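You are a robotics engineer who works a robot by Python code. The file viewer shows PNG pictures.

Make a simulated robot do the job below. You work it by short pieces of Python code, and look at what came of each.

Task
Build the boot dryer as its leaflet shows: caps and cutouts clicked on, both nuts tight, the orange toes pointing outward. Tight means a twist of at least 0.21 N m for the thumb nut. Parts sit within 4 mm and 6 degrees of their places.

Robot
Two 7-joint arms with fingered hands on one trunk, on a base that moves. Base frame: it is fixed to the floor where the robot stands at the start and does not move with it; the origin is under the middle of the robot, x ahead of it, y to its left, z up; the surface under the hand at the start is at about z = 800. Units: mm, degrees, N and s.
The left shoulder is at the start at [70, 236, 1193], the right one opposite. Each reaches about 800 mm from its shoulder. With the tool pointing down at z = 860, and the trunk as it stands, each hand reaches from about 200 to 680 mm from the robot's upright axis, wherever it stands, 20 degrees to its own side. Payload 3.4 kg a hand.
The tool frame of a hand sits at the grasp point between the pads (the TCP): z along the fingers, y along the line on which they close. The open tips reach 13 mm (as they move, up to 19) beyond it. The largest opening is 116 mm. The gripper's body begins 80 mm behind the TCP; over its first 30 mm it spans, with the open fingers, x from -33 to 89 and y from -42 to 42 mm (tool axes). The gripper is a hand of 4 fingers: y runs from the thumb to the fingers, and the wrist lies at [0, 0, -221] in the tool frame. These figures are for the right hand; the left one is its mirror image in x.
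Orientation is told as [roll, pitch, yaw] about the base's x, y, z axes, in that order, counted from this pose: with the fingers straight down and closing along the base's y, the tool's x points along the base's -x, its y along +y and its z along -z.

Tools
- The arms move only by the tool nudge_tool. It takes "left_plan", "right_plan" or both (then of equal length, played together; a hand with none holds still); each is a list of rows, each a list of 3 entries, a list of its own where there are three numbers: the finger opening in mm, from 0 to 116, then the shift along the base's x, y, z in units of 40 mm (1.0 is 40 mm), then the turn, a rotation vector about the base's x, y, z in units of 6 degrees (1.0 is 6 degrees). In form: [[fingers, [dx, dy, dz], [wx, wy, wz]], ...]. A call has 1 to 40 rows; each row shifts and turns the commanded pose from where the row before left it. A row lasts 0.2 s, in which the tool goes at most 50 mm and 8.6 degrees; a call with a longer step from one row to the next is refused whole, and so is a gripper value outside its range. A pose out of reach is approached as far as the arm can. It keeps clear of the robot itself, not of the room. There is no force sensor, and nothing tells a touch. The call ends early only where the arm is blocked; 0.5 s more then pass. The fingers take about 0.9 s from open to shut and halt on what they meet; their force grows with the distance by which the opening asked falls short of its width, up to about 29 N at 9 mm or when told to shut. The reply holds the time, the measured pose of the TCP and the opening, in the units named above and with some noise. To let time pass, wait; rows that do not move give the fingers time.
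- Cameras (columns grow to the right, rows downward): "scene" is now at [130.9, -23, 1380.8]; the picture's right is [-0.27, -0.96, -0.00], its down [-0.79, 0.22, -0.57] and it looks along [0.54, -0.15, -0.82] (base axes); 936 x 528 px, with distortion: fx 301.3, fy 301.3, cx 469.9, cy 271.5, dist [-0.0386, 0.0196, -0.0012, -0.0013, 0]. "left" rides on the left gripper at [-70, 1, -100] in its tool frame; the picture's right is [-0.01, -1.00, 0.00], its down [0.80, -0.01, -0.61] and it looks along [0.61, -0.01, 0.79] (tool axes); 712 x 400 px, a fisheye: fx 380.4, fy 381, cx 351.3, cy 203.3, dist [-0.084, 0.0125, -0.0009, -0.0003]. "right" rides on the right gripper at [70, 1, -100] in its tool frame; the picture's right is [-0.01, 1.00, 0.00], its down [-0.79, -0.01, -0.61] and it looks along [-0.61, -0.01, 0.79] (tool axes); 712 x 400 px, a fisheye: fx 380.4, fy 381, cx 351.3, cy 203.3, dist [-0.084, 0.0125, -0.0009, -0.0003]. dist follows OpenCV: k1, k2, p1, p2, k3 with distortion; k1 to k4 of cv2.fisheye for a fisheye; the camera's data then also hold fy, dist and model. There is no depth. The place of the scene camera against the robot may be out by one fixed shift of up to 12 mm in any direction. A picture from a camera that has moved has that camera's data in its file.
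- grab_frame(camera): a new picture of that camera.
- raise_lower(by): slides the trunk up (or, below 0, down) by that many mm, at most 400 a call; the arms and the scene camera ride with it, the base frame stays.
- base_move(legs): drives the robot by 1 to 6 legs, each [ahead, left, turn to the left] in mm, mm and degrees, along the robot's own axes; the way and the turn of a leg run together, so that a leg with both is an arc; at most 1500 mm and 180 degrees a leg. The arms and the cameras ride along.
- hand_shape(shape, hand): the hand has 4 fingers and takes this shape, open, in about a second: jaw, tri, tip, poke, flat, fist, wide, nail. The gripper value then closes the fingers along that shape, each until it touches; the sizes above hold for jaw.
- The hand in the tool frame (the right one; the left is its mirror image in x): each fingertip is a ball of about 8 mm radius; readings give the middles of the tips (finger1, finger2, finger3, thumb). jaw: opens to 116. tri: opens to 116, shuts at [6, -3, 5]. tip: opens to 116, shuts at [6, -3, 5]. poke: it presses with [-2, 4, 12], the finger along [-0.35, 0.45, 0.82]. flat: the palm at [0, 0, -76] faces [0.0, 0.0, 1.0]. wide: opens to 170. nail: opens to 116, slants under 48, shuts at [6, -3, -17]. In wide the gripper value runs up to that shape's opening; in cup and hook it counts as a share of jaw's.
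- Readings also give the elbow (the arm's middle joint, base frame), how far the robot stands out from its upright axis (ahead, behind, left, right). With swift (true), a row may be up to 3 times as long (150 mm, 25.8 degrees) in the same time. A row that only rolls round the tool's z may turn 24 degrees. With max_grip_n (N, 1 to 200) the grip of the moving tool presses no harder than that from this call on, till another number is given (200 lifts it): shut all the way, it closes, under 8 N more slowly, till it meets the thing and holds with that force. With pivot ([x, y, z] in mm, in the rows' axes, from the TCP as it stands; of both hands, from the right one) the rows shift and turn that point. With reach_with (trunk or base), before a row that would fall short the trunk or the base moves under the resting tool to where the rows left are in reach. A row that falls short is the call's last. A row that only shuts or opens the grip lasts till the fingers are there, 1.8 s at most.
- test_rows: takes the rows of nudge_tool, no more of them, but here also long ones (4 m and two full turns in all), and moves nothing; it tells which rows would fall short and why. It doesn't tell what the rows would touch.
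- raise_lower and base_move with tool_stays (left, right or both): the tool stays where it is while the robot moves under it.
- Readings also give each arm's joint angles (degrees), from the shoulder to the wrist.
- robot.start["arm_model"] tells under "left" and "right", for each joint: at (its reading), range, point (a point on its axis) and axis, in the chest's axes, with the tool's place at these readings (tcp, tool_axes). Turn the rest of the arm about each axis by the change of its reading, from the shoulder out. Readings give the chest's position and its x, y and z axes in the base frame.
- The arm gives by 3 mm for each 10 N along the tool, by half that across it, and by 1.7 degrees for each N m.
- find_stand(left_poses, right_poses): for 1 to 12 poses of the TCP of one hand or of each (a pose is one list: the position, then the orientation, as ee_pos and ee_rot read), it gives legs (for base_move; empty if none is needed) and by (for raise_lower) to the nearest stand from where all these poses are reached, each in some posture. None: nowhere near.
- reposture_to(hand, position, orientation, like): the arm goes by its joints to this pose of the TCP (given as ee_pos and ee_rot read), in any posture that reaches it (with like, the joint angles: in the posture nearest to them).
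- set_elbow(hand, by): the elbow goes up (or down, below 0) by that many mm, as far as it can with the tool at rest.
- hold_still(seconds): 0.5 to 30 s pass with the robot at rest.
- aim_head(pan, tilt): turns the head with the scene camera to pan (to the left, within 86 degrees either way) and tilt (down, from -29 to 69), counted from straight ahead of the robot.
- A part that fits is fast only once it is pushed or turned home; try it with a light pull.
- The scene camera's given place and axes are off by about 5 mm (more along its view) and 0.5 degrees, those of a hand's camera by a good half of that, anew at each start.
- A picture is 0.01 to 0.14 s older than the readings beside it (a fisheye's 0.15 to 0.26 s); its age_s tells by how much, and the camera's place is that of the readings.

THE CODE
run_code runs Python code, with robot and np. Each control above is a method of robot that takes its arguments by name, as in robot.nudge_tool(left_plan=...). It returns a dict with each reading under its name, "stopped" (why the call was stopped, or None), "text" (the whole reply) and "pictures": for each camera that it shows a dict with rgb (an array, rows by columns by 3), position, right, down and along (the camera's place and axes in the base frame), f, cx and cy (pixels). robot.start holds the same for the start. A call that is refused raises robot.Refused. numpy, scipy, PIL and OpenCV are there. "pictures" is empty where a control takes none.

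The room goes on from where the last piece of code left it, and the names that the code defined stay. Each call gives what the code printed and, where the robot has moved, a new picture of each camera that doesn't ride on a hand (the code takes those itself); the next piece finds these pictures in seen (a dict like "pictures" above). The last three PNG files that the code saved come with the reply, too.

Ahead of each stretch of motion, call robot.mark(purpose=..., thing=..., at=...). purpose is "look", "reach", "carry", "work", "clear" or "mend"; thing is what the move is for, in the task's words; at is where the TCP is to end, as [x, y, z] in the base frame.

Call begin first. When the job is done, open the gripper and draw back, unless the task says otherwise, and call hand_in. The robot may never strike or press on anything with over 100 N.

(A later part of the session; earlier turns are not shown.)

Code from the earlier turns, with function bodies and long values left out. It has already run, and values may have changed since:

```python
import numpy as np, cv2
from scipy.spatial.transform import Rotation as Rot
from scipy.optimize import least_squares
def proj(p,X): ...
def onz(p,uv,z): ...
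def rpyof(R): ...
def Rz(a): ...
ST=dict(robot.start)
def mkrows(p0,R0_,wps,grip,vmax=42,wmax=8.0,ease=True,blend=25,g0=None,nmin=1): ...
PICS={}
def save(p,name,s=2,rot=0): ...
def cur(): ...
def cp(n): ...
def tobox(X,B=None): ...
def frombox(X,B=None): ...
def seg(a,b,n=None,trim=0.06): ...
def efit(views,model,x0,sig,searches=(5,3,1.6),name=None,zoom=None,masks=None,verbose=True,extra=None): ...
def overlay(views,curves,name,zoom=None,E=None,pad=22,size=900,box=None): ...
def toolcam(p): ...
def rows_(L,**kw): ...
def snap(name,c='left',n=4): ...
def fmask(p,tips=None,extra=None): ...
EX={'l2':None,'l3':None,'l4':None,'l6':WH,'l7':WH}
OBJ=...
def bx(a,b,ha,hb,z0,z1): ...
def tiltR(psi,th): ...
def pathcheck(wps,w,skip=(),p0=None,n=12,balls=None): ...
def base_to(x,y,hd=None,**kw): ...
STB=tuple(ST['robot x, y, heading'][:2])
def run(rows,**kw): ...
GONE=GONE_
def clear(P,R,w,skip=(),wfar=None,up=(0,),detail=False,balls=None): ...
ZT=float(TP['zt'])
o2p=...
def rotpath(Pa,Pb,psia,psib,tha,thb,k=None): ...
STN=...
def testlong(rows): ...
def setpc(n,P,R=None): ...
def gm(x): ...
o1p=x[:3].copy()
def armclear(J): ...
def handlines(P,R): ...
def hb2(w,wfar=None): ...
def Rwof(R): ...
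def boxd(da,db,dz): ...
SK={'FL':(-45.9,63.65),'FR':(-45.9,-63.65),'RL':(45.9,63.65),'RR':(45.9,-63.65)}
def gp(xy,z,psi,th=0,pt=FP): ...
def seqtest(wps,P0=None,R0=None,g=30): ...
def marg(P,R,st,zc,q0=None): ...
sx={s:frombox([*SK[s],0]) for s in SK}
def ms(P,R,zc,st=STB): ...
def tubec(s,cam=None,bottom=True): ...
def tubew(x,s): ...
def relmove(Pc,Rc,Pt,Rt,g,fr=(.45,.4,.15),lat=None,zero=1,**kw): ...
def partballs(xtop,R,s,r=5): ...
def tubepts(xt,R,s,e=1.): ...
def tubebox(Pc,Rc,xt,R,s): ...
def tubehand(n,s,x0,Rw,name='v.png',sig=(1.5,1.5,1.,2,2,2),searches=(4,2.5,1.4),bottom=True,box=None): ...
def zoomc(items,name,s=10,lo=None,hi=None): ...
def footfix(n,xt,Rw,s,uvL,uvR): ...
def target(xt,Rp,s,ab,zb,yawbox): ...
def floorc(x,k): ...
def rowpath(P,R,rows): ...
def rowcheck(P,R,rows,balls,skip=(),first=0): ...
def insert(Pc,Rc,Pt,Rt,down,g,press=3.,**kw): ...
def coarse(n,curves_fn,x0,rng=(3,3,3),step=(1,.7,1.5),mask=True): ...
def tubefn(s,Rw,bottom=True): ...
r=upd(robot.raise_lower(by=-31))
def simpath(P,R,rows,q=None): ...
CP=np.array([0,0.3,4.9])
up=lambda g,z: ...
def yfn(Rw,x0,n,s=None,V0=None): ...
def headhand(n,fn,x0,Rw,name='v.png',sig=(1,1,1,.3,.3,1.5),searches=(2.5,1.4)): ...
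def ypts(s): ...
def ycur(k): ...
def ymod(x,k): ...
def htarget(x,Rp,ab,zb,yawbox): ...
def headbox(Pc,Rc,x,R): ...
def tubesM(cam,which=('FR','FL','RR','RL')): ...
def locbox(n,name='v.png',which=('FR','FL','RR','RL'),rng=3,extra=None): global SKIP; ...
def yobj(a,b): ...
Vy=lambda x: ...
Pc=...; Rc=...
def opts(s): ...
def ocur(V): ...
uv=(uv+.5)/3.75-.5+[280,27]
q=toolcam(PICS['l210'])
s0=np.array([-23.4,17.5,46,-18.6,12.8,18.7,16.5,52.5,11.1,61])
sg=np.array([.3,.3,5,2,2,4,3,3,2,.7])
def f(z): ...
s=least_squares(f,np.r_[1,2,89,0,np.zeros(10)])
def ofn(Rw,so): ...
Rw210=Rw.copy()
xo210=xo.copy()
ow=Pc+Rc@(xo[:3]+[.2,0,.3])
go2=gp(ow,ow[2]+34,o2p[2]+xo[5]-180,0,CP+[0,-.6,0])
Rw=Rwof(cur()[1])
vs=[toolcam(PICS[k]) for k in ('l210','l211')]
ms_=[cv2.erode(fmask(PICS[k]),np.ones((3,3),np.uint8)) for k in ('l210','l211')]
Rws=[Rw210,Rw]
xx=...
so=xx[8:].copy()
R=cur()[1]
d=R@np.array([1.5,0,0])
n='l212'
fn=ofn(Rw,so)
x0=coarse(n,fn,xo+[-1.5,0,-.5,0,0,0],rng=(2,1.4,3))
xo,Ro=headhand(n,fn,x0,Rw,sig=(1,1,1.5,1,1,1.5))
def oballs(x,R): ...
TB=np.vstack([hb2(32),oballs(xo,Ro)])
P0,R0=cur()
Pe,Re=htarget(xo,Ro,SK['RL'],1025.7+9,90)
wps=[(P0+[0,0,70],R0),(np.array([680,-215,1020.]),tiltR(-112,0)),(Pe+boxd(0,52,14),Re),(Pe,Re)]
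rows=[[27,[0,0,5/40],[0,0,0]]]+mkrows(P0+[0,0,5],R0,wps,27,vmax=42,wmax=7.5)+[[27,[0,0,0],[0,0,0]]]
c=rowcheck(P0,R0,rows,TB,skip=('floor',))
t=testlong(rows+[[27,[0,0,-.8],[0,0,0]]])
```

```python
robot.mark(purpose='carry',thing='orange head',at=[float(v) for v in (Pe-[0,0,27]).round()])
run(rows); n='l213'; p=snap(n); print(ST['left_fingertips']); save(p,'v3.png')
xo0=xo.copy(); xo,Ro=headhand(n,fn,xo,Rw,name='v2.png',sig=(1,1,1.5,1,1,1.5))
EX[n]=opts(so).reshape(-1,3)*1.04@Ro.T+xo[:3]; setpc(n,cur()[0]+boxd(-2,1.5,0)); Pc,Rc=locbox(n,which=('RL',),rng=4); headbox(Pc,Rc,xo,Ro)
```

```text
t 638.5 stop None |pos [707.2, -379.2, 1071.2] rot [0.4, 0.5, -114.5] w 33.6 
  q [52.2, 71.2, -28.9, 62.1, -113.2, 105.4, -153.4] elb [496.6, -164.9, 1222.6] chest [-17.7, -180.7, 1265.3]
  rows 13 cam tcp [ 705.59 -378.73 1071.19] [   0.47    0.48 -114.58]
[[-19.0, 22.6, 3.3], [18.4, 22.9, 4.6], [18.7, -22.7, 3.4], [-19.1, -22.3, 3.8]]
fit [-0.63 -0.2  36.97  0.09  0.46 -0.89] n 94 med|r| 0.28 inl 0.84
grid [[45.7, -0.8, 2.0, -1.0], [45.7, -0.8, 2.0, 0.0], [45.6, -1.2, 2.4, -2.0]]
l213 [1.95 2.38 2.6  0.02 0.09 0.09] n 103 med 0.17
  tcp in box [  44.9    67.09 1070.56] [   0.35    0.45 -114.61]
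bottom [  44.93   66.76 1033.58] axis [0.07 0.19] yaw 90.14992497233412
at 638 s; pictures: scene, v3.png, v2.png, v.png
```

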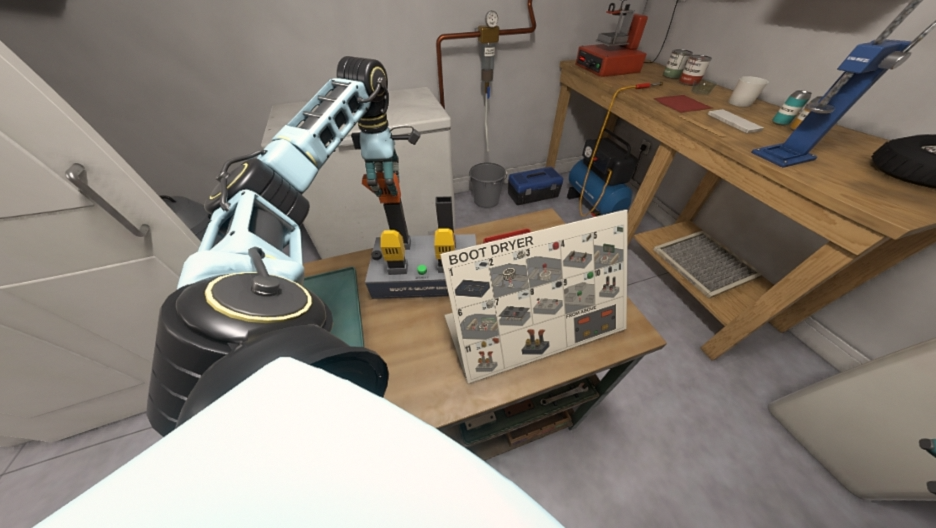

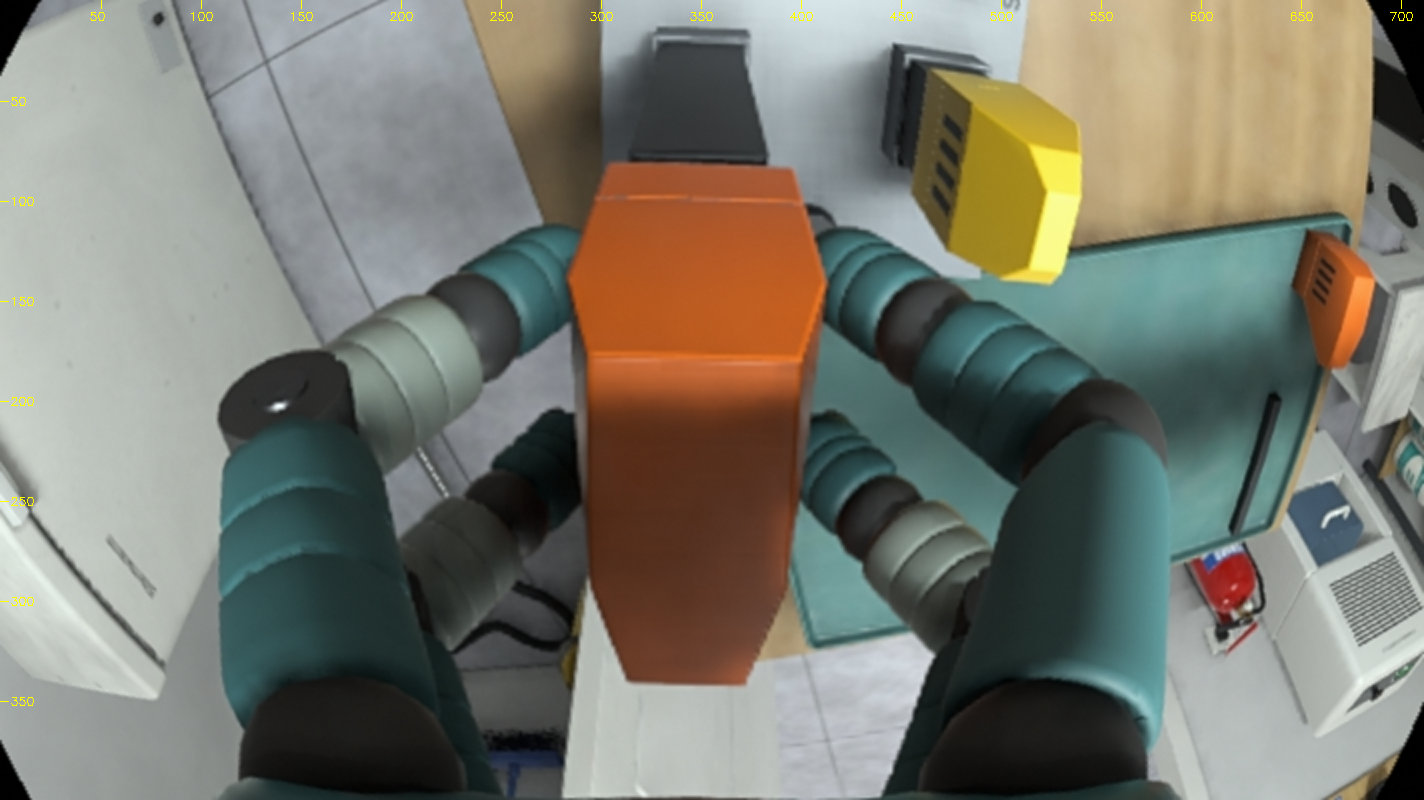

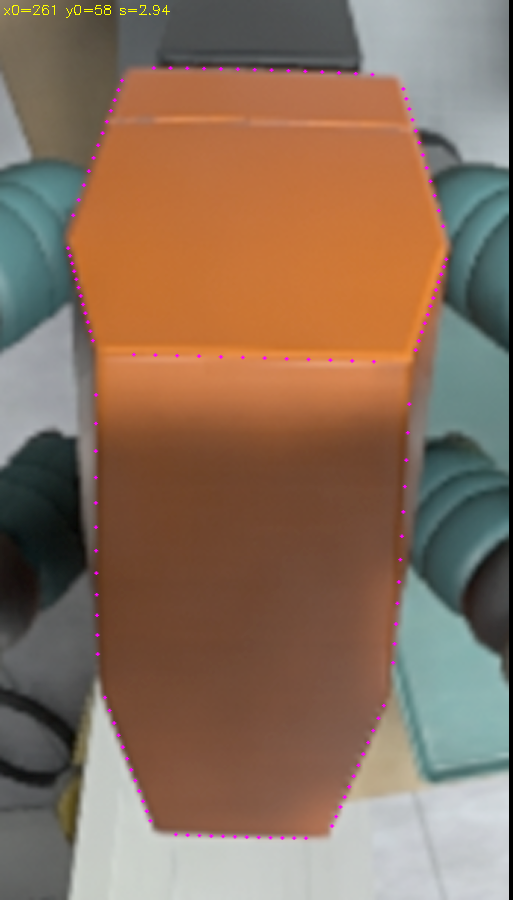

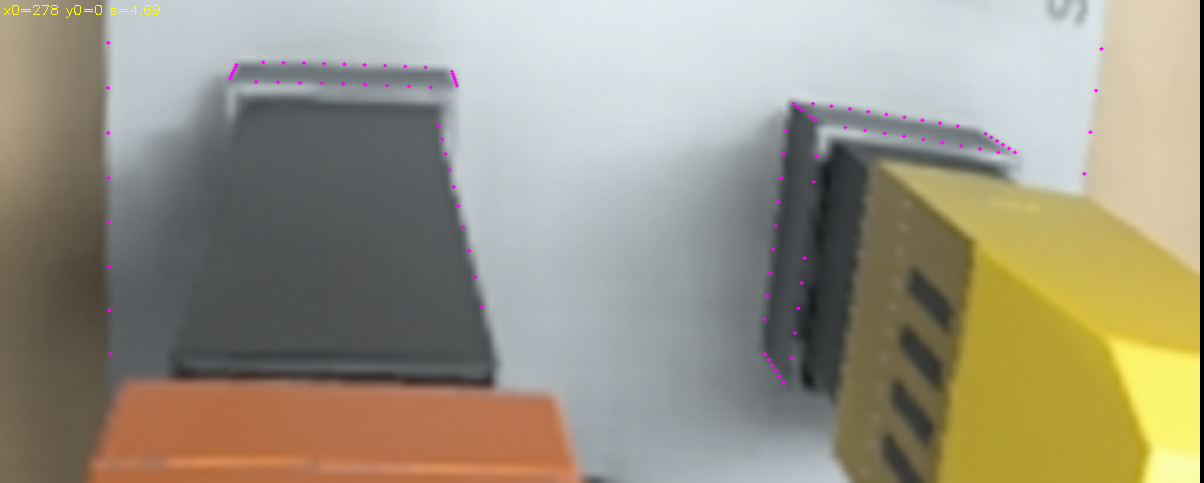

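```python
q=cp('l213'); a,b=SK['RL']
C=[frombox(seg([a-14,b-19.85,1023.2],[a+14,b-19.85,1023.2],n=10,trim=0)),frombox(seg([a-11.3,b-17.15,1025.7],[a+11.3,b-17.15,1025.7],n=10,trim=0))]
overlay([q],[C],'v.png',box=(300,60,402,95),zoom=14)
for uvp in ((314,75.3),(383.5,76.3)): print(tobox(onz(q,uvp,1023.2)))
```

```text
[  59.56   44.69 1023.2 ]
[  31.57   44.18 1023.2 ]
at 638 s; pictures: v.png
```

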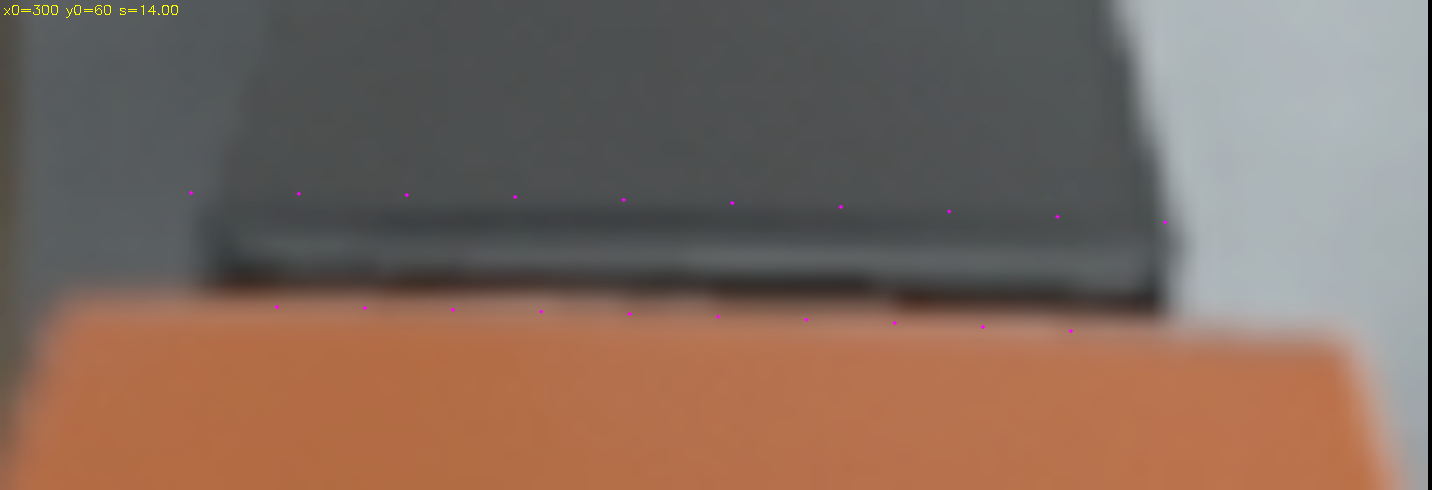

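```python
xo=xo+[.2,0,.5,0,0,0]
Pt,Rt=htarget(xo,Ro,(45.55,63.9),1029.5,90)
insert(Pc,Rc,Pt,Rt,1029.5-1007.7,27,press=3.5)
n='l214'; p=snap(n); print(ST['left_fingertips']); x4,R4=headhand(n,fn,xo,Rw,name='v2.png',sig=(1,1,1.5,1,1,1.5))
EX[n]=opts(so).reshape(-1,3)*1.04@R4.T+x4[:3]; setpc(n,Pt-[0,0,22]); Pc,Rc=locbox(n,which=('RL',)); headbox(Pc,Rc,x4,R4); print('commanded z',Pt[2]-25.3)
```

```text
d [-0.86 -3.12 -3.58] w [ 0.14 -0.15 -0.15]
t 640.8 stop None |pos [704.6, -382.3, 1044.3] rot [0.4, 0.7, -115.0] w 33.6 
  q [48.5, 70.9, -29.4, 62.5, -111.9, 101.7, -152.9] elb [493.3, -162.7, 1212.9] chest [-20.0, -180.5, 1265.1]
  cam tcp [ 703.5  -381.01 1044.75] [   0.38    0.77 -114.97]
[[-19.0, 22.6, 3.3], [18.4, 22.9, 4.6], [18.7, -22.7, 3.4], [-19.1, -22.3, 3.8]]
fit [-0.05  0.04 36.73 -0.26 -0.33 -0.74] n 94 med|r| 0.3 inl 0.89
grid [[49.1, -0.6, -3.0, -1.0], [48.8, -0.6, -3.0, -2.0], [48.3, -1.0, -3.0, -2.0]]
l214 [ 1.47 -0.48  0.41  0.03  0.05  0.01] n 97 med 0.15
  tcp in box [  44.67   60.54 1044.08] [   0.34    0.74 -114.95]
bottom [  44.92   60.96 1007.35] axis [-0.27 -0.88] yaw 89.96401293595903
commanded z 1041.6756703196852
at 641 s; pictures: scene, v2.png, v.png
```

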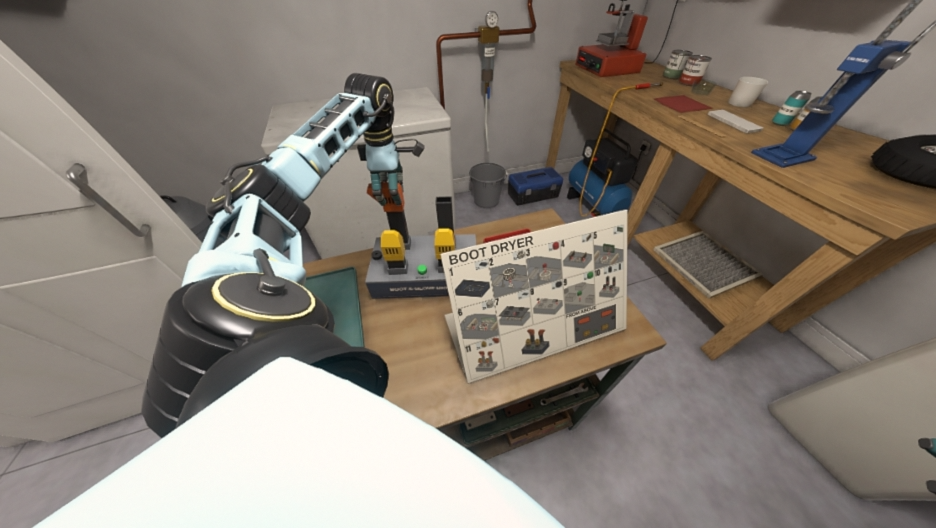

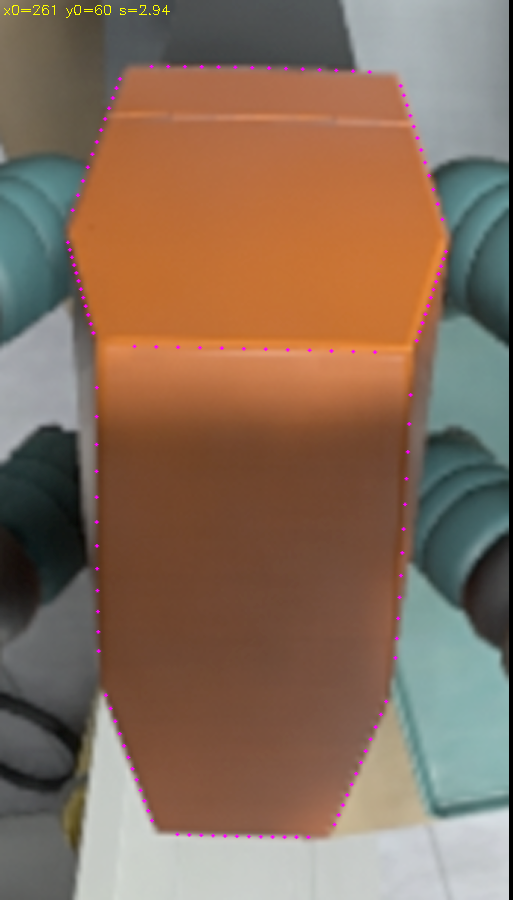

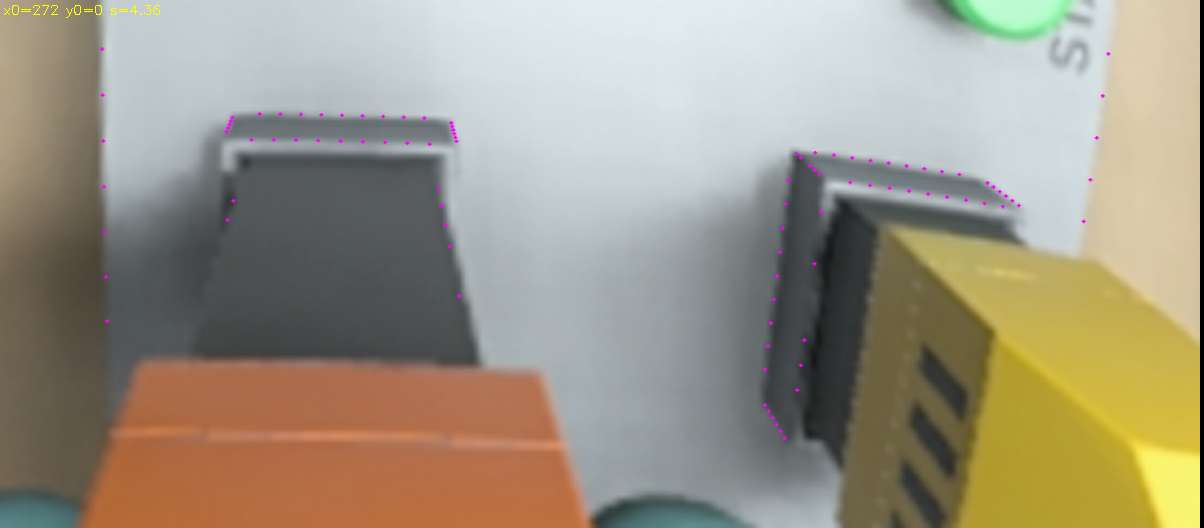

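```python
robot.mark(purpose='clear',thing='orange head',at=[704,-379,1095])
rows_([(27,boxd(.6,2.6,2.4),[0,0,0],1)]); rows_([(52,[0,0,0],[0,0,0],3)],max_grip_n=200); print(ST['left_fingertips'])
OBJ['ORL']=[bx(45.9,63.65,17.8,23.6,1007,1069),bx(45.9,63.65+38,15,19,1028,1069)]
n='l215'; p=snap(n); save(p,'v.png'); Pc=Pc+boxd(.6,2.6,0)
x4,R4=headhand(n,fn,x4,Rw,name=None,sig=(1,1,1.5,1,1,1.5)); EX[n]=opts(so).reshape(-1,3)*1.04@R4.T+x4[:3]; setpc(n,Pc); Pc,Rc=locbox(n,name=None,which=('RL',)); headbox(Pc,Rc,x4,R4)
P0,R0=cur(); go1=gp(o1p,ZT-2+34,o1p[2]-180,0,CP); fo=gp(sx['RR'],1025.7-18+33,64.35,0,CP)
for st,zc in ((STN,1264),((-80,40),1264),((-60,0),1264),((-60,0),1330)):
    print(st,zc,[ms(*g,zc,st) for g in (up(go1,50),go1,up(go1,90))])
print(ms(*fo,1264),ms(*up(fo,30),1264),ms(*up(fo,60),1264))
```

```text
t 641.3 stop None |pos [705.3, -382.1, 1044.9] rot [0.3, 0.7, -115.0] w 33.6 
  q [48.3, 71.2, -29.4, 62.5, -111.6, 101.6, -153.1] elb [496.6, -159.9, 1216.0] chest [-19.3, -180.7, 1264.5]
  cam tcp [ 705.44 -379.61 1044.93] [   0.38    0.75 -115.11]
t 642.9 stop None |pos [705.4, -381.9, 1044.9] rot [0.3, 0.6, -115.0] w 51.7 
  q [48.2, 71.3, -29.3, 62.5, -111.5, 101.6, -153.1] elb [496.6, -161.9, 1215.7] chest [-19.2, -180.7, 1264.5]
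  cam tcp [ 705.48 -379.44 1044.83] [   0.38    0.67 -115.1 ]
[[-19.7, 34.8, 4.9], [19.0, 34.4, 4.6], [18.8, -33.2, 4.4], [-19.3, -34.2, 4.6]]
fit [ 0.17 -0.42 36.88  0.17 -0.19 -0.77] n 127 med|r| 0.33 inl 0.83
grid [[50.1, -0.2, -0.6, 0.0], [49.8, 0.2, -0.6, 0.0], [49.7, -0.6, -0.2, -1.0]]
l215 [ 1.91 -0.89  0.32  0.04  0.08  0.09] n 105 med 0.16
  tcp in box [  45.26   62.42 1043.97] [   0.26    0.63 -115.12]
bottom [  45.     63.   1007.09] axis [ 0.23 -0.64] yaw 89.75737166367564
(-96, 101) 1264 ['26(4)', '32(4)', '21(1)']
(-80, 40) 1264 ['14(4)', '20(4)', '10(4)']
(-60, 0) 1264 ['6(4)', '13(4)', '1(4)']
(-60, 0) 1330 ['15(4)', '24(4)', '9(4)']
10(1) 11(2) 11(2)
at 643 s; pictures: scene, v.png
```

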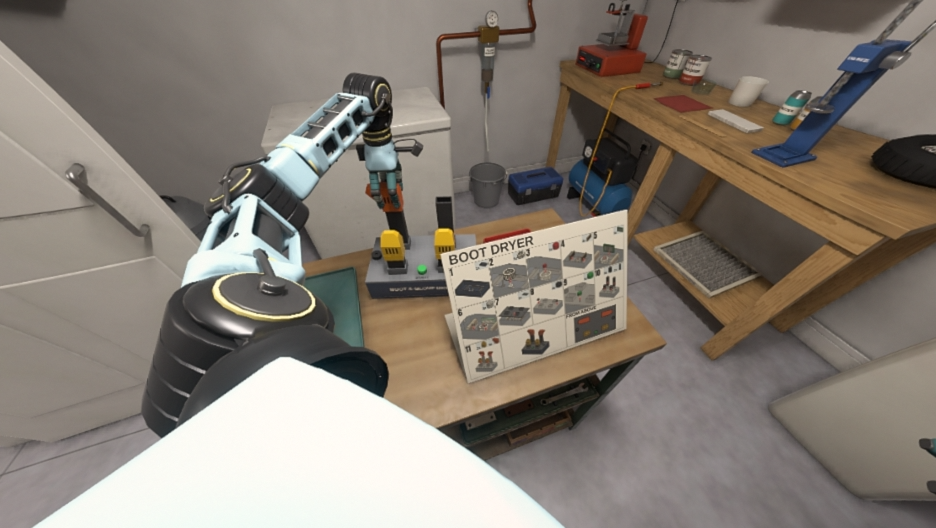

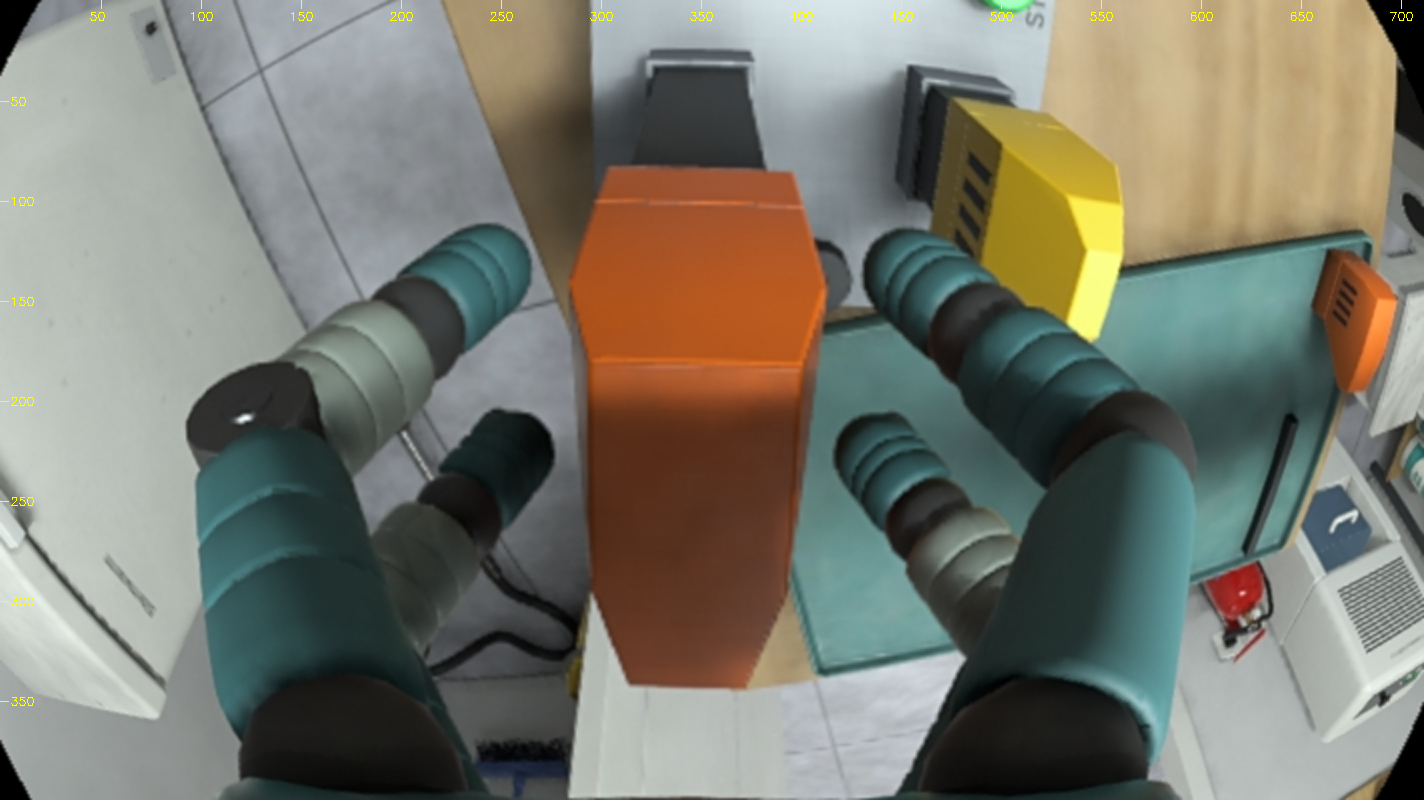

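```python
rows=[[52,[0,0,z/40],[0,0,0]] for z in (12,26,20)]
t=testlong(rows); print(t)
if 'fall short' not in t:
    run(rows); print(clear(*cur(),52,detail=True,balls=hb2(52)))
    robot.mark(purpose='reach',thing='orange head',at=[float(v) for v in go1[0].round()])
    base_to(*STN); n='l216'; p=snap(n); save(p,'v.png')
    P0,R0=cur()
    wps=[(go1[0]+[50,8,110],go1[1]),up(go1,50)]
    rows=mkrows(P0,R0,wps,49,vmax=45,blend=20)+[[49,[0,0,0],[0,0,0]]]
    c=rowcheck(P0,R0,rows,hb2(51)); print(c); t=testlong(rows+[[49,[0,0,-1.3],[0,0,0]]]); print(len(rows),t)
    for q,e,J in simpath(P0,R0,rows)[::2]: print(q.round(),round(e,1),'elbow',J[3].round(),'wrist',J[5].round(),armclear(J))
```

```text
every row is in reach
left fingertips at the last pose, as now bent (base frame): [[729.0, -412.0, 1097.0], [745.0, -377.0, 1099.0], [684.0, -349.0, 1098.0], [667.0, -383.0, 1097.0]]
t 644.1 stop None |pos [705.7, -381.0, 1102.6] rot [0.4, 0.5, -115.0] w 51.7 
  q [59.3, 69.9, -30.3, 60.8, -115.9, 110.4, -154.7] elb [498.9, -175.9, 1230.0] chest [-19.3, -180.8, 1264.5]
  rows 3 cam tcp [ 706.02 -380.87 1102.88] [   0.43    0.47 -115.04]
[('ORL', 23.5), ('TRL', 65.4), ('YFL', 98.1)]
base [-98.1, 109.3, -70.0] None chest [-97.1, 106.1, 1264.3] tcp [ 626.6  -95.1 1101.9]
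[('ORL', 198.8), ('YFL', 189.1), ('YFL', 185.7), ('o1', 179.0), ('o1', 144.9), ('o1', 112.3), ('o1', 84.4), ('o1', 57.4), ('o1', 27.9), ('o1', 21.0), ('o1', 21.0)]
11 every row is in reach
left fingertips at the last pose, as now bent (base frame): [[363.0, -160.0, 838.0], [376.0, -124.0, 839.0], [313.0, -101.0, 839.0], [299.0, -137.0, 838.0]]
[  53.   73.  -29.   67. -111.  108. -149.] 0.0 elbow [ 421.  127. 1227.] wrist [ 607.  -99. 1313.] [477. 366.]
[  37.   83.  -31.   88.  -96.   96. -131.] 0.0 elbow [ 419.  172. 1242.] wrist [ 540. -106. 1270.] [521. 313.]
[  31.   88.  -36.  104.  -93.   86. -117.] 0.0 elbow [ 417.  185. 1252.] wrist [ 472. -114. 1228.] [532. 271.]
[  27.   85.  -39.  114.  -99.   81. -103.] 0.0 elbow [ 416.  179. 1235.] wrist [ 404. -121. 1185.] [525. 246.]
[  24.   76.  -44.  117. -111.   79.  -93.] 0.0 elbow [ 412.  161. 1193.] wrist [ 348. -130. 1128.] [502. 233.]
[  24.   73.  -46.  117. -113.   79.  -91.] 0.0 elbow [ 409.  157. 1183.] wrist [ 338. -131. 1115.] [496. 231.]
at 647 s; pictures: scene, v.png
```

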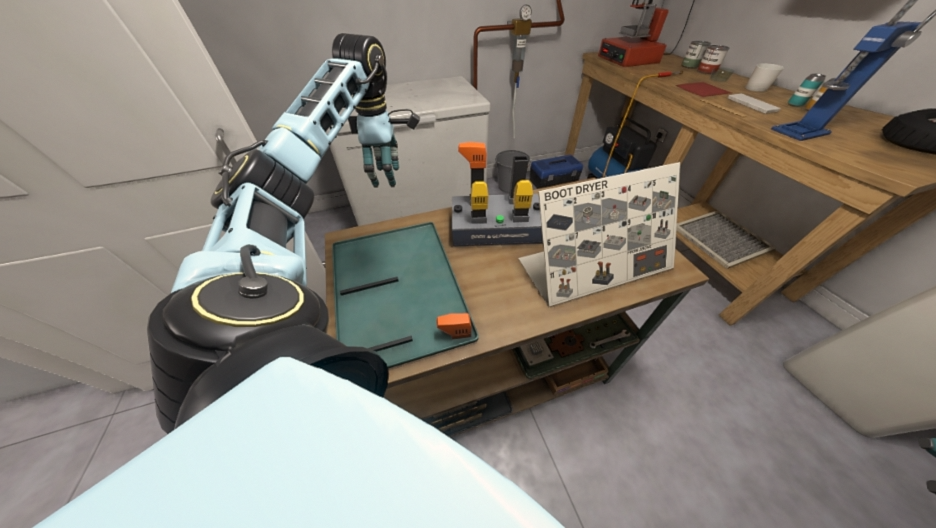

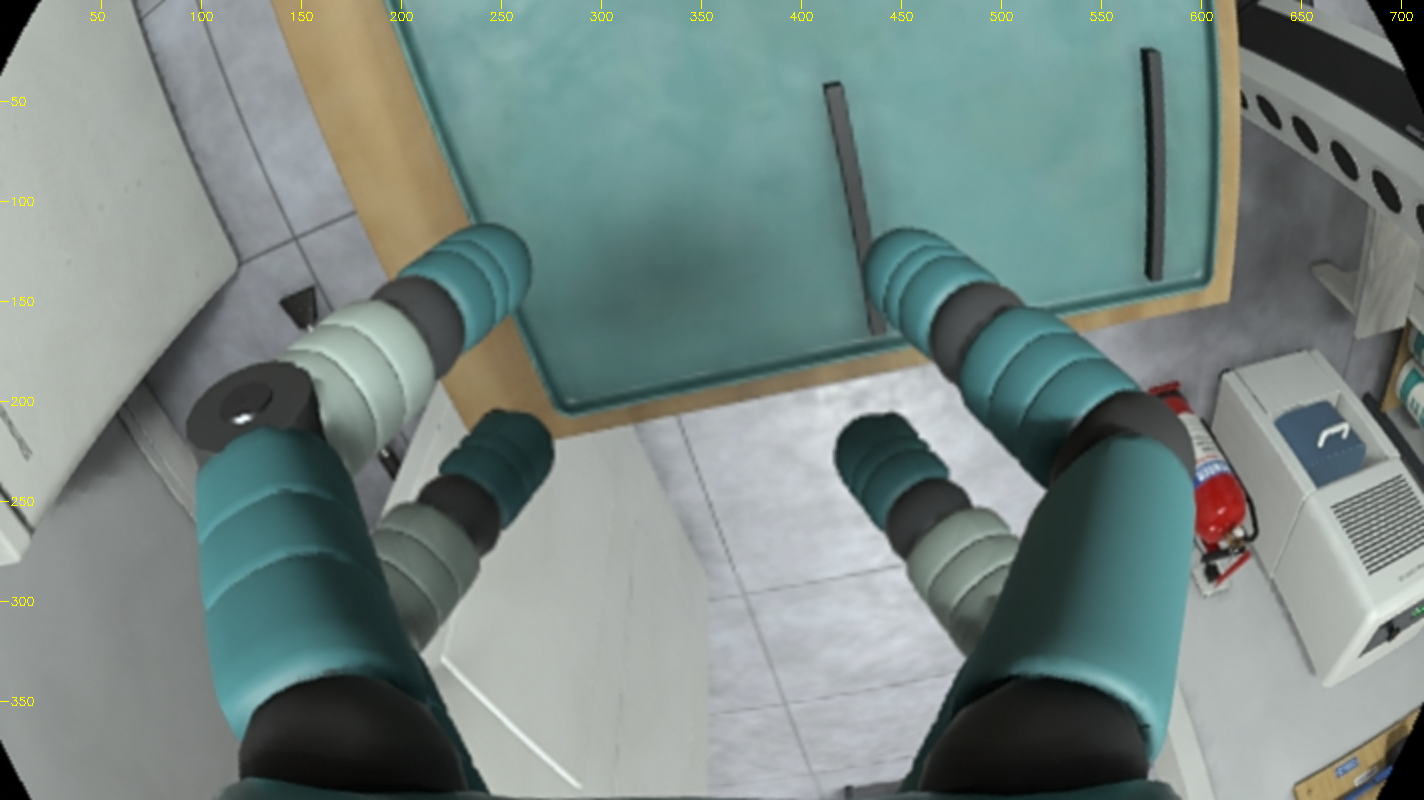

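```python
run(rows); n='l217'; p=snap(n); Pc,Rc=cur(); save(p,'v3.png')
Rw=Rc.T@Rz(o1p[2]); x0=np.r_[(np.r_[o1p[:2],ZT-2]-Pc)@Rc,0,0,0]; print(x0); fn=ofn(Rw,so)
x0=coarse(n,fn,x0,rng=(5,4.2,3)); xo,Ro=headhand(n,fn,x0,Rw,sig=(1,1,1.5,.1,.1,2))
```

```text
t 650.2 stop None |pos [337.9, -130.4, 894.7] rot [-0.1, 0.0, -110.1] w 48.9 
  q [25.5, 74.7, -47.4, 117.7, -112.5, 78.5, -91.0] elb [407.7, 158.1, 1189.8] chest [-97.7, 106.3, 1262.9]
  rows 11 cam tcp [ 336.84 -129.63  895.98] [  -0.02   -0.02 -109.97]
[-1.01  1.95 91.09  0.    0.    0.  ]
coarse [[56.1, 1.0, -1.0, 0.8], [56.0, 1.5, -1.0, 0.8], [56.0, 2.0, -1.0, 1.5]]
fit [ 0.21  0.86 91.75  0.01  0.17 -0.51] n 132 med|r| 0.22 inl 0.93
at 650 s; pictures: scene, v3.png, v.png
```

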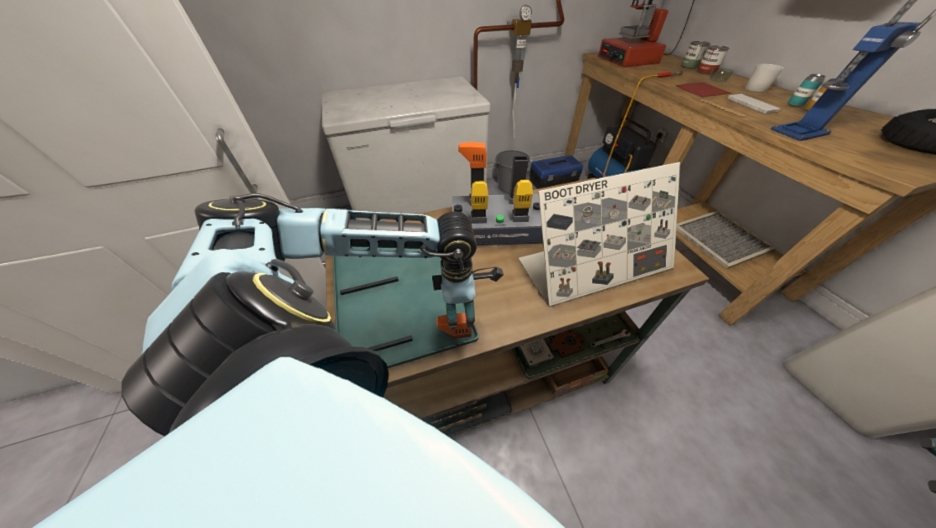

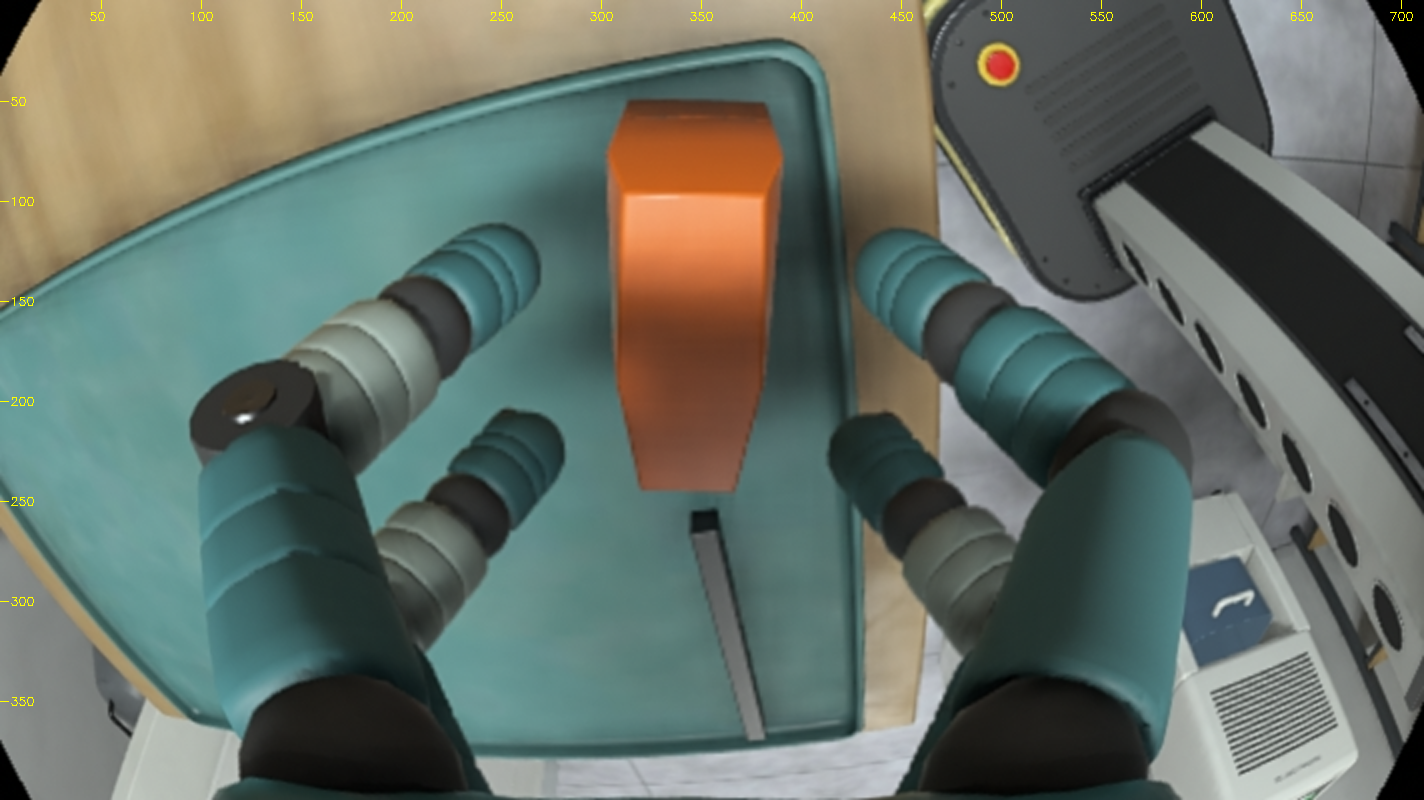

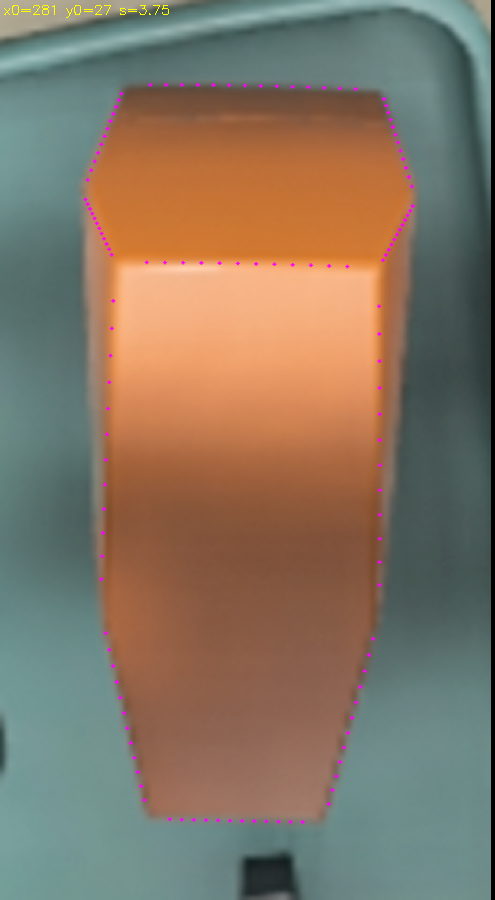

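```python
ow=Pc+Rc@xo[:3]; go1=gp(ow,ow[2]+34,o1p[2]+xo[5]-180,0,CP+[-.5,-.6,0])
print(clear(*go1,49,skip=('o1',),detail=True,balls=hb2(49)))
relmove(Pc,Rc,go1[0],go1[1],49,fr=(.17,.35,.33,.15),lat=(.7,.3,0,0))
n='l218'; p=snap(n); Rw=Rwof(cur()[1]); fn=ofn(Rw,so); x0=coarse(n,fn,[-.5,-.3,38.9,0,0,0]); xo,Ro=headhand(n,fn,x0,Rw,sig=(1,1,1.5,.1,.1,1.5)); print(ST['left_fingertips'])
```

```text
[('rim', 15.6), ('floor', 23.2), ('bar1', 94.6)]
d [  1.3    0.24 -52.85] w [ 0.01 -0.02 -0.59]
t 651.8 stop None |pos [338.0, -129.9, 843.4] rot [-0.1, 0.0, -110.5] w 48.9 
  q [22.6, 69.8, -50.8, 111.3, -118.2, 73.5, -92.8] elb [401.3, 153.0, 1162.7] chest [-97.7, 106.3, 1262.9]
  cam tcp [ 337.76 -127.3   843.71] [  -0.06    0.08 -110.61]
coarse [[71.8, -1.0, -0.2, -1.5], [70.7, -1.0, 0.2, -1.5], [70.3, -0.5, -0.2, -0.8]]
fit [-0.94 -0.13 38.26 -0.01 -0.04 -0.41] n 123 med|r| 0.22 inl 0.97
[[-19.1, 33.3, 5.0], [19.2, 31.5, 3.7], [19.2, -31.9, 4.1], [-19.1, -32.3, 4.3]]
at 652 s; pictures: scene, v.png
```

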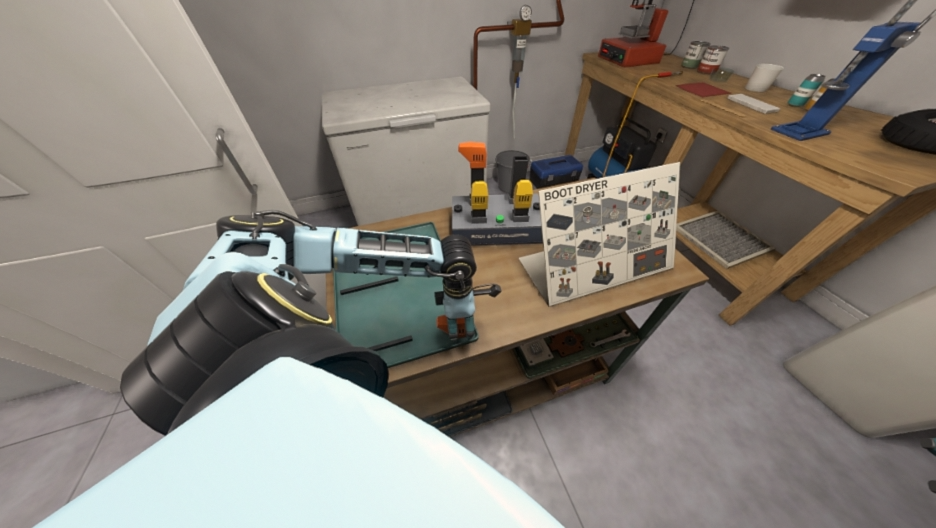

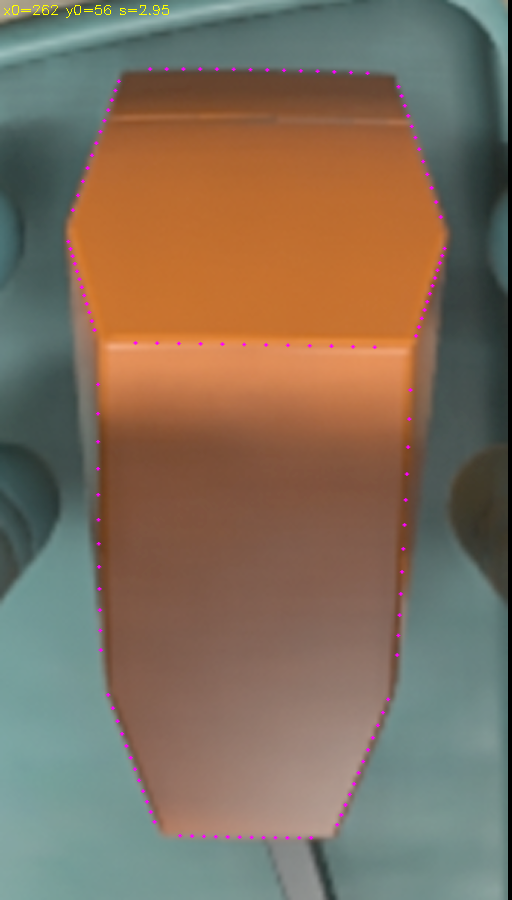

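```python
rows_([(40,[0,0,0],[0,0,0],1),(27,[0,0,0],[0,0,0],1),(27,[0,0,0],[0,0,0],3)],max_grip_n=10)
n='l219'; p=snap(n); x0=coarse(n,fn,xo+[0,0,-.5,0,0,0],rng=(2,1.4,3)); xo,Ro=headhand(n,fn,x0,Rw,sig=(1,1,1.5,1,1,1.5)); print(ST['left_fingertips'])
GONE.add('o1'); OBJ.pop('o1',None)
TB=np.vstack([hb2(32),oballs(xo,Ro)])
P0,R0=cur(); Pe,Re=htarget(xo,Ro,SK['RR'],1025.7+9,-90); print(Pe,rpyof(Re))
stage=np.array([505,-62,1078.])
wps=[(P0+[0,0,40],R0)]+rotpath(P0+[0,0,40],stage,-110.6,64.8,0,0)
rows=[[27,[0,0,5/40],[0,0,0]]]+mkrows(P0+[0,0,5],R0,wps,27,vmax=36,wmax=8.4)
c=rowcheck(P0,R0,rows,TB,skip=('floor',)); print(c); t=testlong(rows); print(len(rows),t)
sh=np.r_[np.array(STB)-ST['robot x, y, heading'][:2],0]; print(sh,pathcheck([(stage+sh,tiltR(64.8,0))],32,p0=(stage,tiltR(64.8,0)),balls=TB,n=30))
sp_=simpath(P0,R0,rows); print(sp_[-1][0].round(),sp_[-1][2][3].round())
```

```text
t 653.5 stop None |pos [338.0, -130.0, 843.3] rot [-0.1, 0.0, -110.5] w 32.8 
  q [22.6, 69.8, -50.8, 111.3, -118.2, 73.5, -92.8] elb [402.1, 153.4, 1163.6] chest [-97.7, 106.3, 1262.9]
  cam tcp [ 337.85 -127.41  843.7 ] [  -0.06    0.08 -110.6 ]
coarse [[54.7, 0.0, -0.7, -0.8], [54.1, 0.5, -0.7, -0.8], [53.5, 0.5, -0.3, 0.0]]
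fit [-0.62 -0.29 37.59 -0.31  0.4  -0.95] n 94 med|r| 0.21 inl 0.9
[[-18.3, 22.0, 4.2], [18.7, 23.4, 3.8], [19.7, -23.2, 3.4], [-19.4, -23.7, 4.1]]
[ 648.74 -493.06 1072.29] [-0.36  0.48 65.3 ]
[('rim', 6.0), ('rim', 7.5), ('rim', 21.8), ('rim', 40.4), ('rim', 50.6), ('rim', 60.4), ('rim', 70.3), ('rim', 80.3), ('rim', 90.6), ('rim', 101.1), ('rim', 111.7), ('rim', 122.6), ('bar1', 131.7), ('bar1', 140.4), ('bar1', 149.5), ('bar1', 159.1), ('bar1', 168.9), ('bar1', 179.1), ('bar1', 189.7), ('bar1', 200.5), ('bar1', 211.6), ('bar1', 222.9), ('bar1', 234.6), ('rim', 244.3)]
24 every row is in reach
left fingertips at the last pose, as now bent (base frame): [[494.0, -39.0, 1073.0], [477.0, -73.0, 1073.0], [519.0, -92.0, 1072.0], [536.0, -59.0, 1073.0]]
[  77.9 -291.5    0. ] ([('YFL', 33.4), ('ORL', 64.7), ('YFR', 67.8)], array([ 583., -354., 1078.]))
[ 31. 104. -34. 103. -79.  85.  50.] [ 398.  223. 1319.]
at 654 s; pictures: scene, v.png
```

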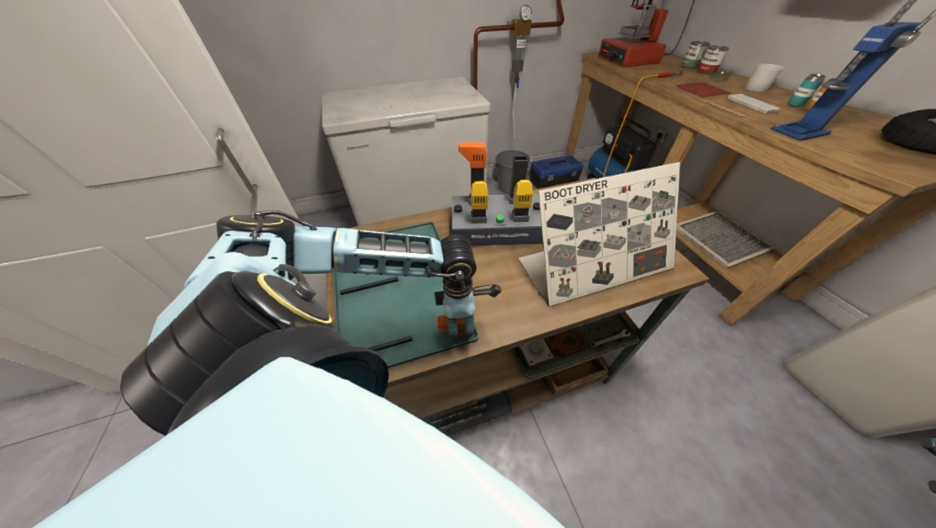

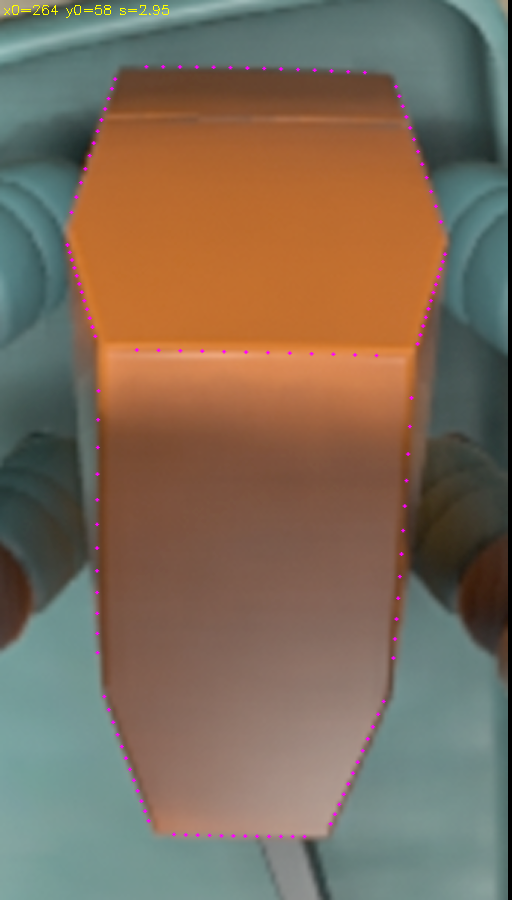

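```python
robot.mark(purpose='carry',thing='orange head',at=[float(v) for v in (Pe-[0,0,27]).round()])
r=run(rows); print(ST['left_fingertips'])
if r['stopped'] is None and np.linalg.norm(cur()[0]-stage)<8:
    base_to(*STB); P0,R0=cur()
    wps=[(Pe+boxd(-30,16,13),Re),(Pe,Re)]
    rows=mkrows(P0,R0,wps,27,vmax=36,wmax=7.5,blend=16)+[[27,[0,0,0],[0,0,0]]]
    c=rowcheck(P0,R0,rows,TB); print(c); t=testlong(rows+[[27,[0,0,-.85],[0,0,0]],[27,[0,0,2.2],[0,0,0]]]); print(len(rows),t)
    n='l220'; p=snap(n); save(p,'v.png')
```

```text
Traceback (most recent call last):
  File "code354", line 2, in <module>
    r=run(rows); print(ST['left_fingertips'])
  File "code64", line 4, in run
    r=upd(robot.nudge_tool(left_plan=rows[i:i+40],**kw))
          ~~~~~~~~~~~~~~~~^^^^^^^^^^^^^^^^^^^^^^^^^^^^^
Refused: row 10 steps farther than a row can; nothing moved
at 654 s; pictures: scene
```

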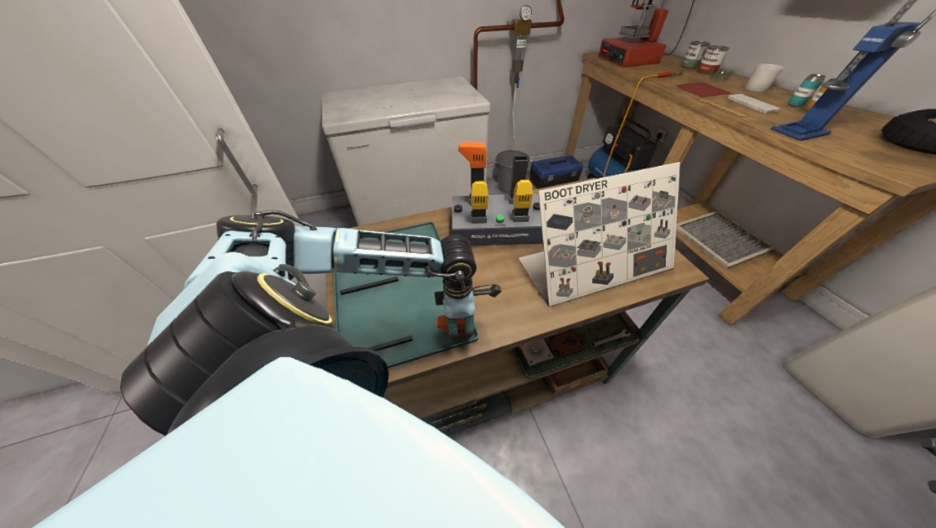

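```python
rows=[[27,[0,0,5/40],[0,0,0]]]+mkrows(P0+[0,0,5],R0,wps,27,vmax=36,wmax=8.0)
print(len(rows),max(np.linalg.norm(r_[2])*6 for r_ in rows),max(np.linalg.norm(r_[1])*40 for r_ in rows),testlong(rows)[:30])
r=run(rows); print(ST['left_fingertips'])
if r['stopped'] is None and np.linalg.norm(cur()[0]-stage)<8:
    base_to(*STB); P0,R0=cur()
    wps=[(Pe+boxd(-30,16,13),Re),(Pe,Re)]
    rows=mkrows(P0,R0,wps,27,vmax=36,wmax=7.5,blend=16)+[[27,[0,0,0],[0,0,0]]]
    c=rowcheck(P0,R0,rows,TB); print(c); t=testlong(rows+[[27,[0,0,-.85],[0,0,0]],[27,[0,0,2.2],[0,0,0]]]); print(len(rows),t)
    n='l220'; p=snap(n); save(p,'v.png')
```

```text
25 8.371363636363636 22.11317827632356 every row is in reach
left fin
t 659.7 stop None |pos [505.4, -63.6, 1076.3] rot [0.5, -0.1, 64.5] w 32.3 
  q [29.3, 104.1, -32.6, 102.4, -78.3, 85.1, 48.9] elb [397.7, 220.6, 1320.3] chest [-97.3, 106.7, 1262.9]
  rows 25 cam tcp [ 506.15  -62.15 1076.68] [ 0.36 -0.1  64.55]
[[-18.9, 23.0, 3.8], [18.7, 23.4, 3.8], [19.7, -23.2, 3.4], [-19.4, -23.7, 4.1]]
base [-23.4, -179.3, -70.1] None chest [-22.7, -179.9, 1263.2] tcp [ 578.8 -354.5 1076.3]
[('YFL', 31.9), ('YFL', 34.9), ('TRR', 35.1), ('TRR', 20.8), ('TRR', 11.3), ('TRR', 6.7), ('TRR', 6.7)]
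7 every row is in reach
left fingertips at the last pose, as now bent (base frame): [[637.0, -469.0, 1123.0], [621.0, -503.0, 1123.0], [663.0, -522.0, 1123.0], [680.0, -488.0, 1123.0]]
at 663 s; pictures: scene, v.png
```

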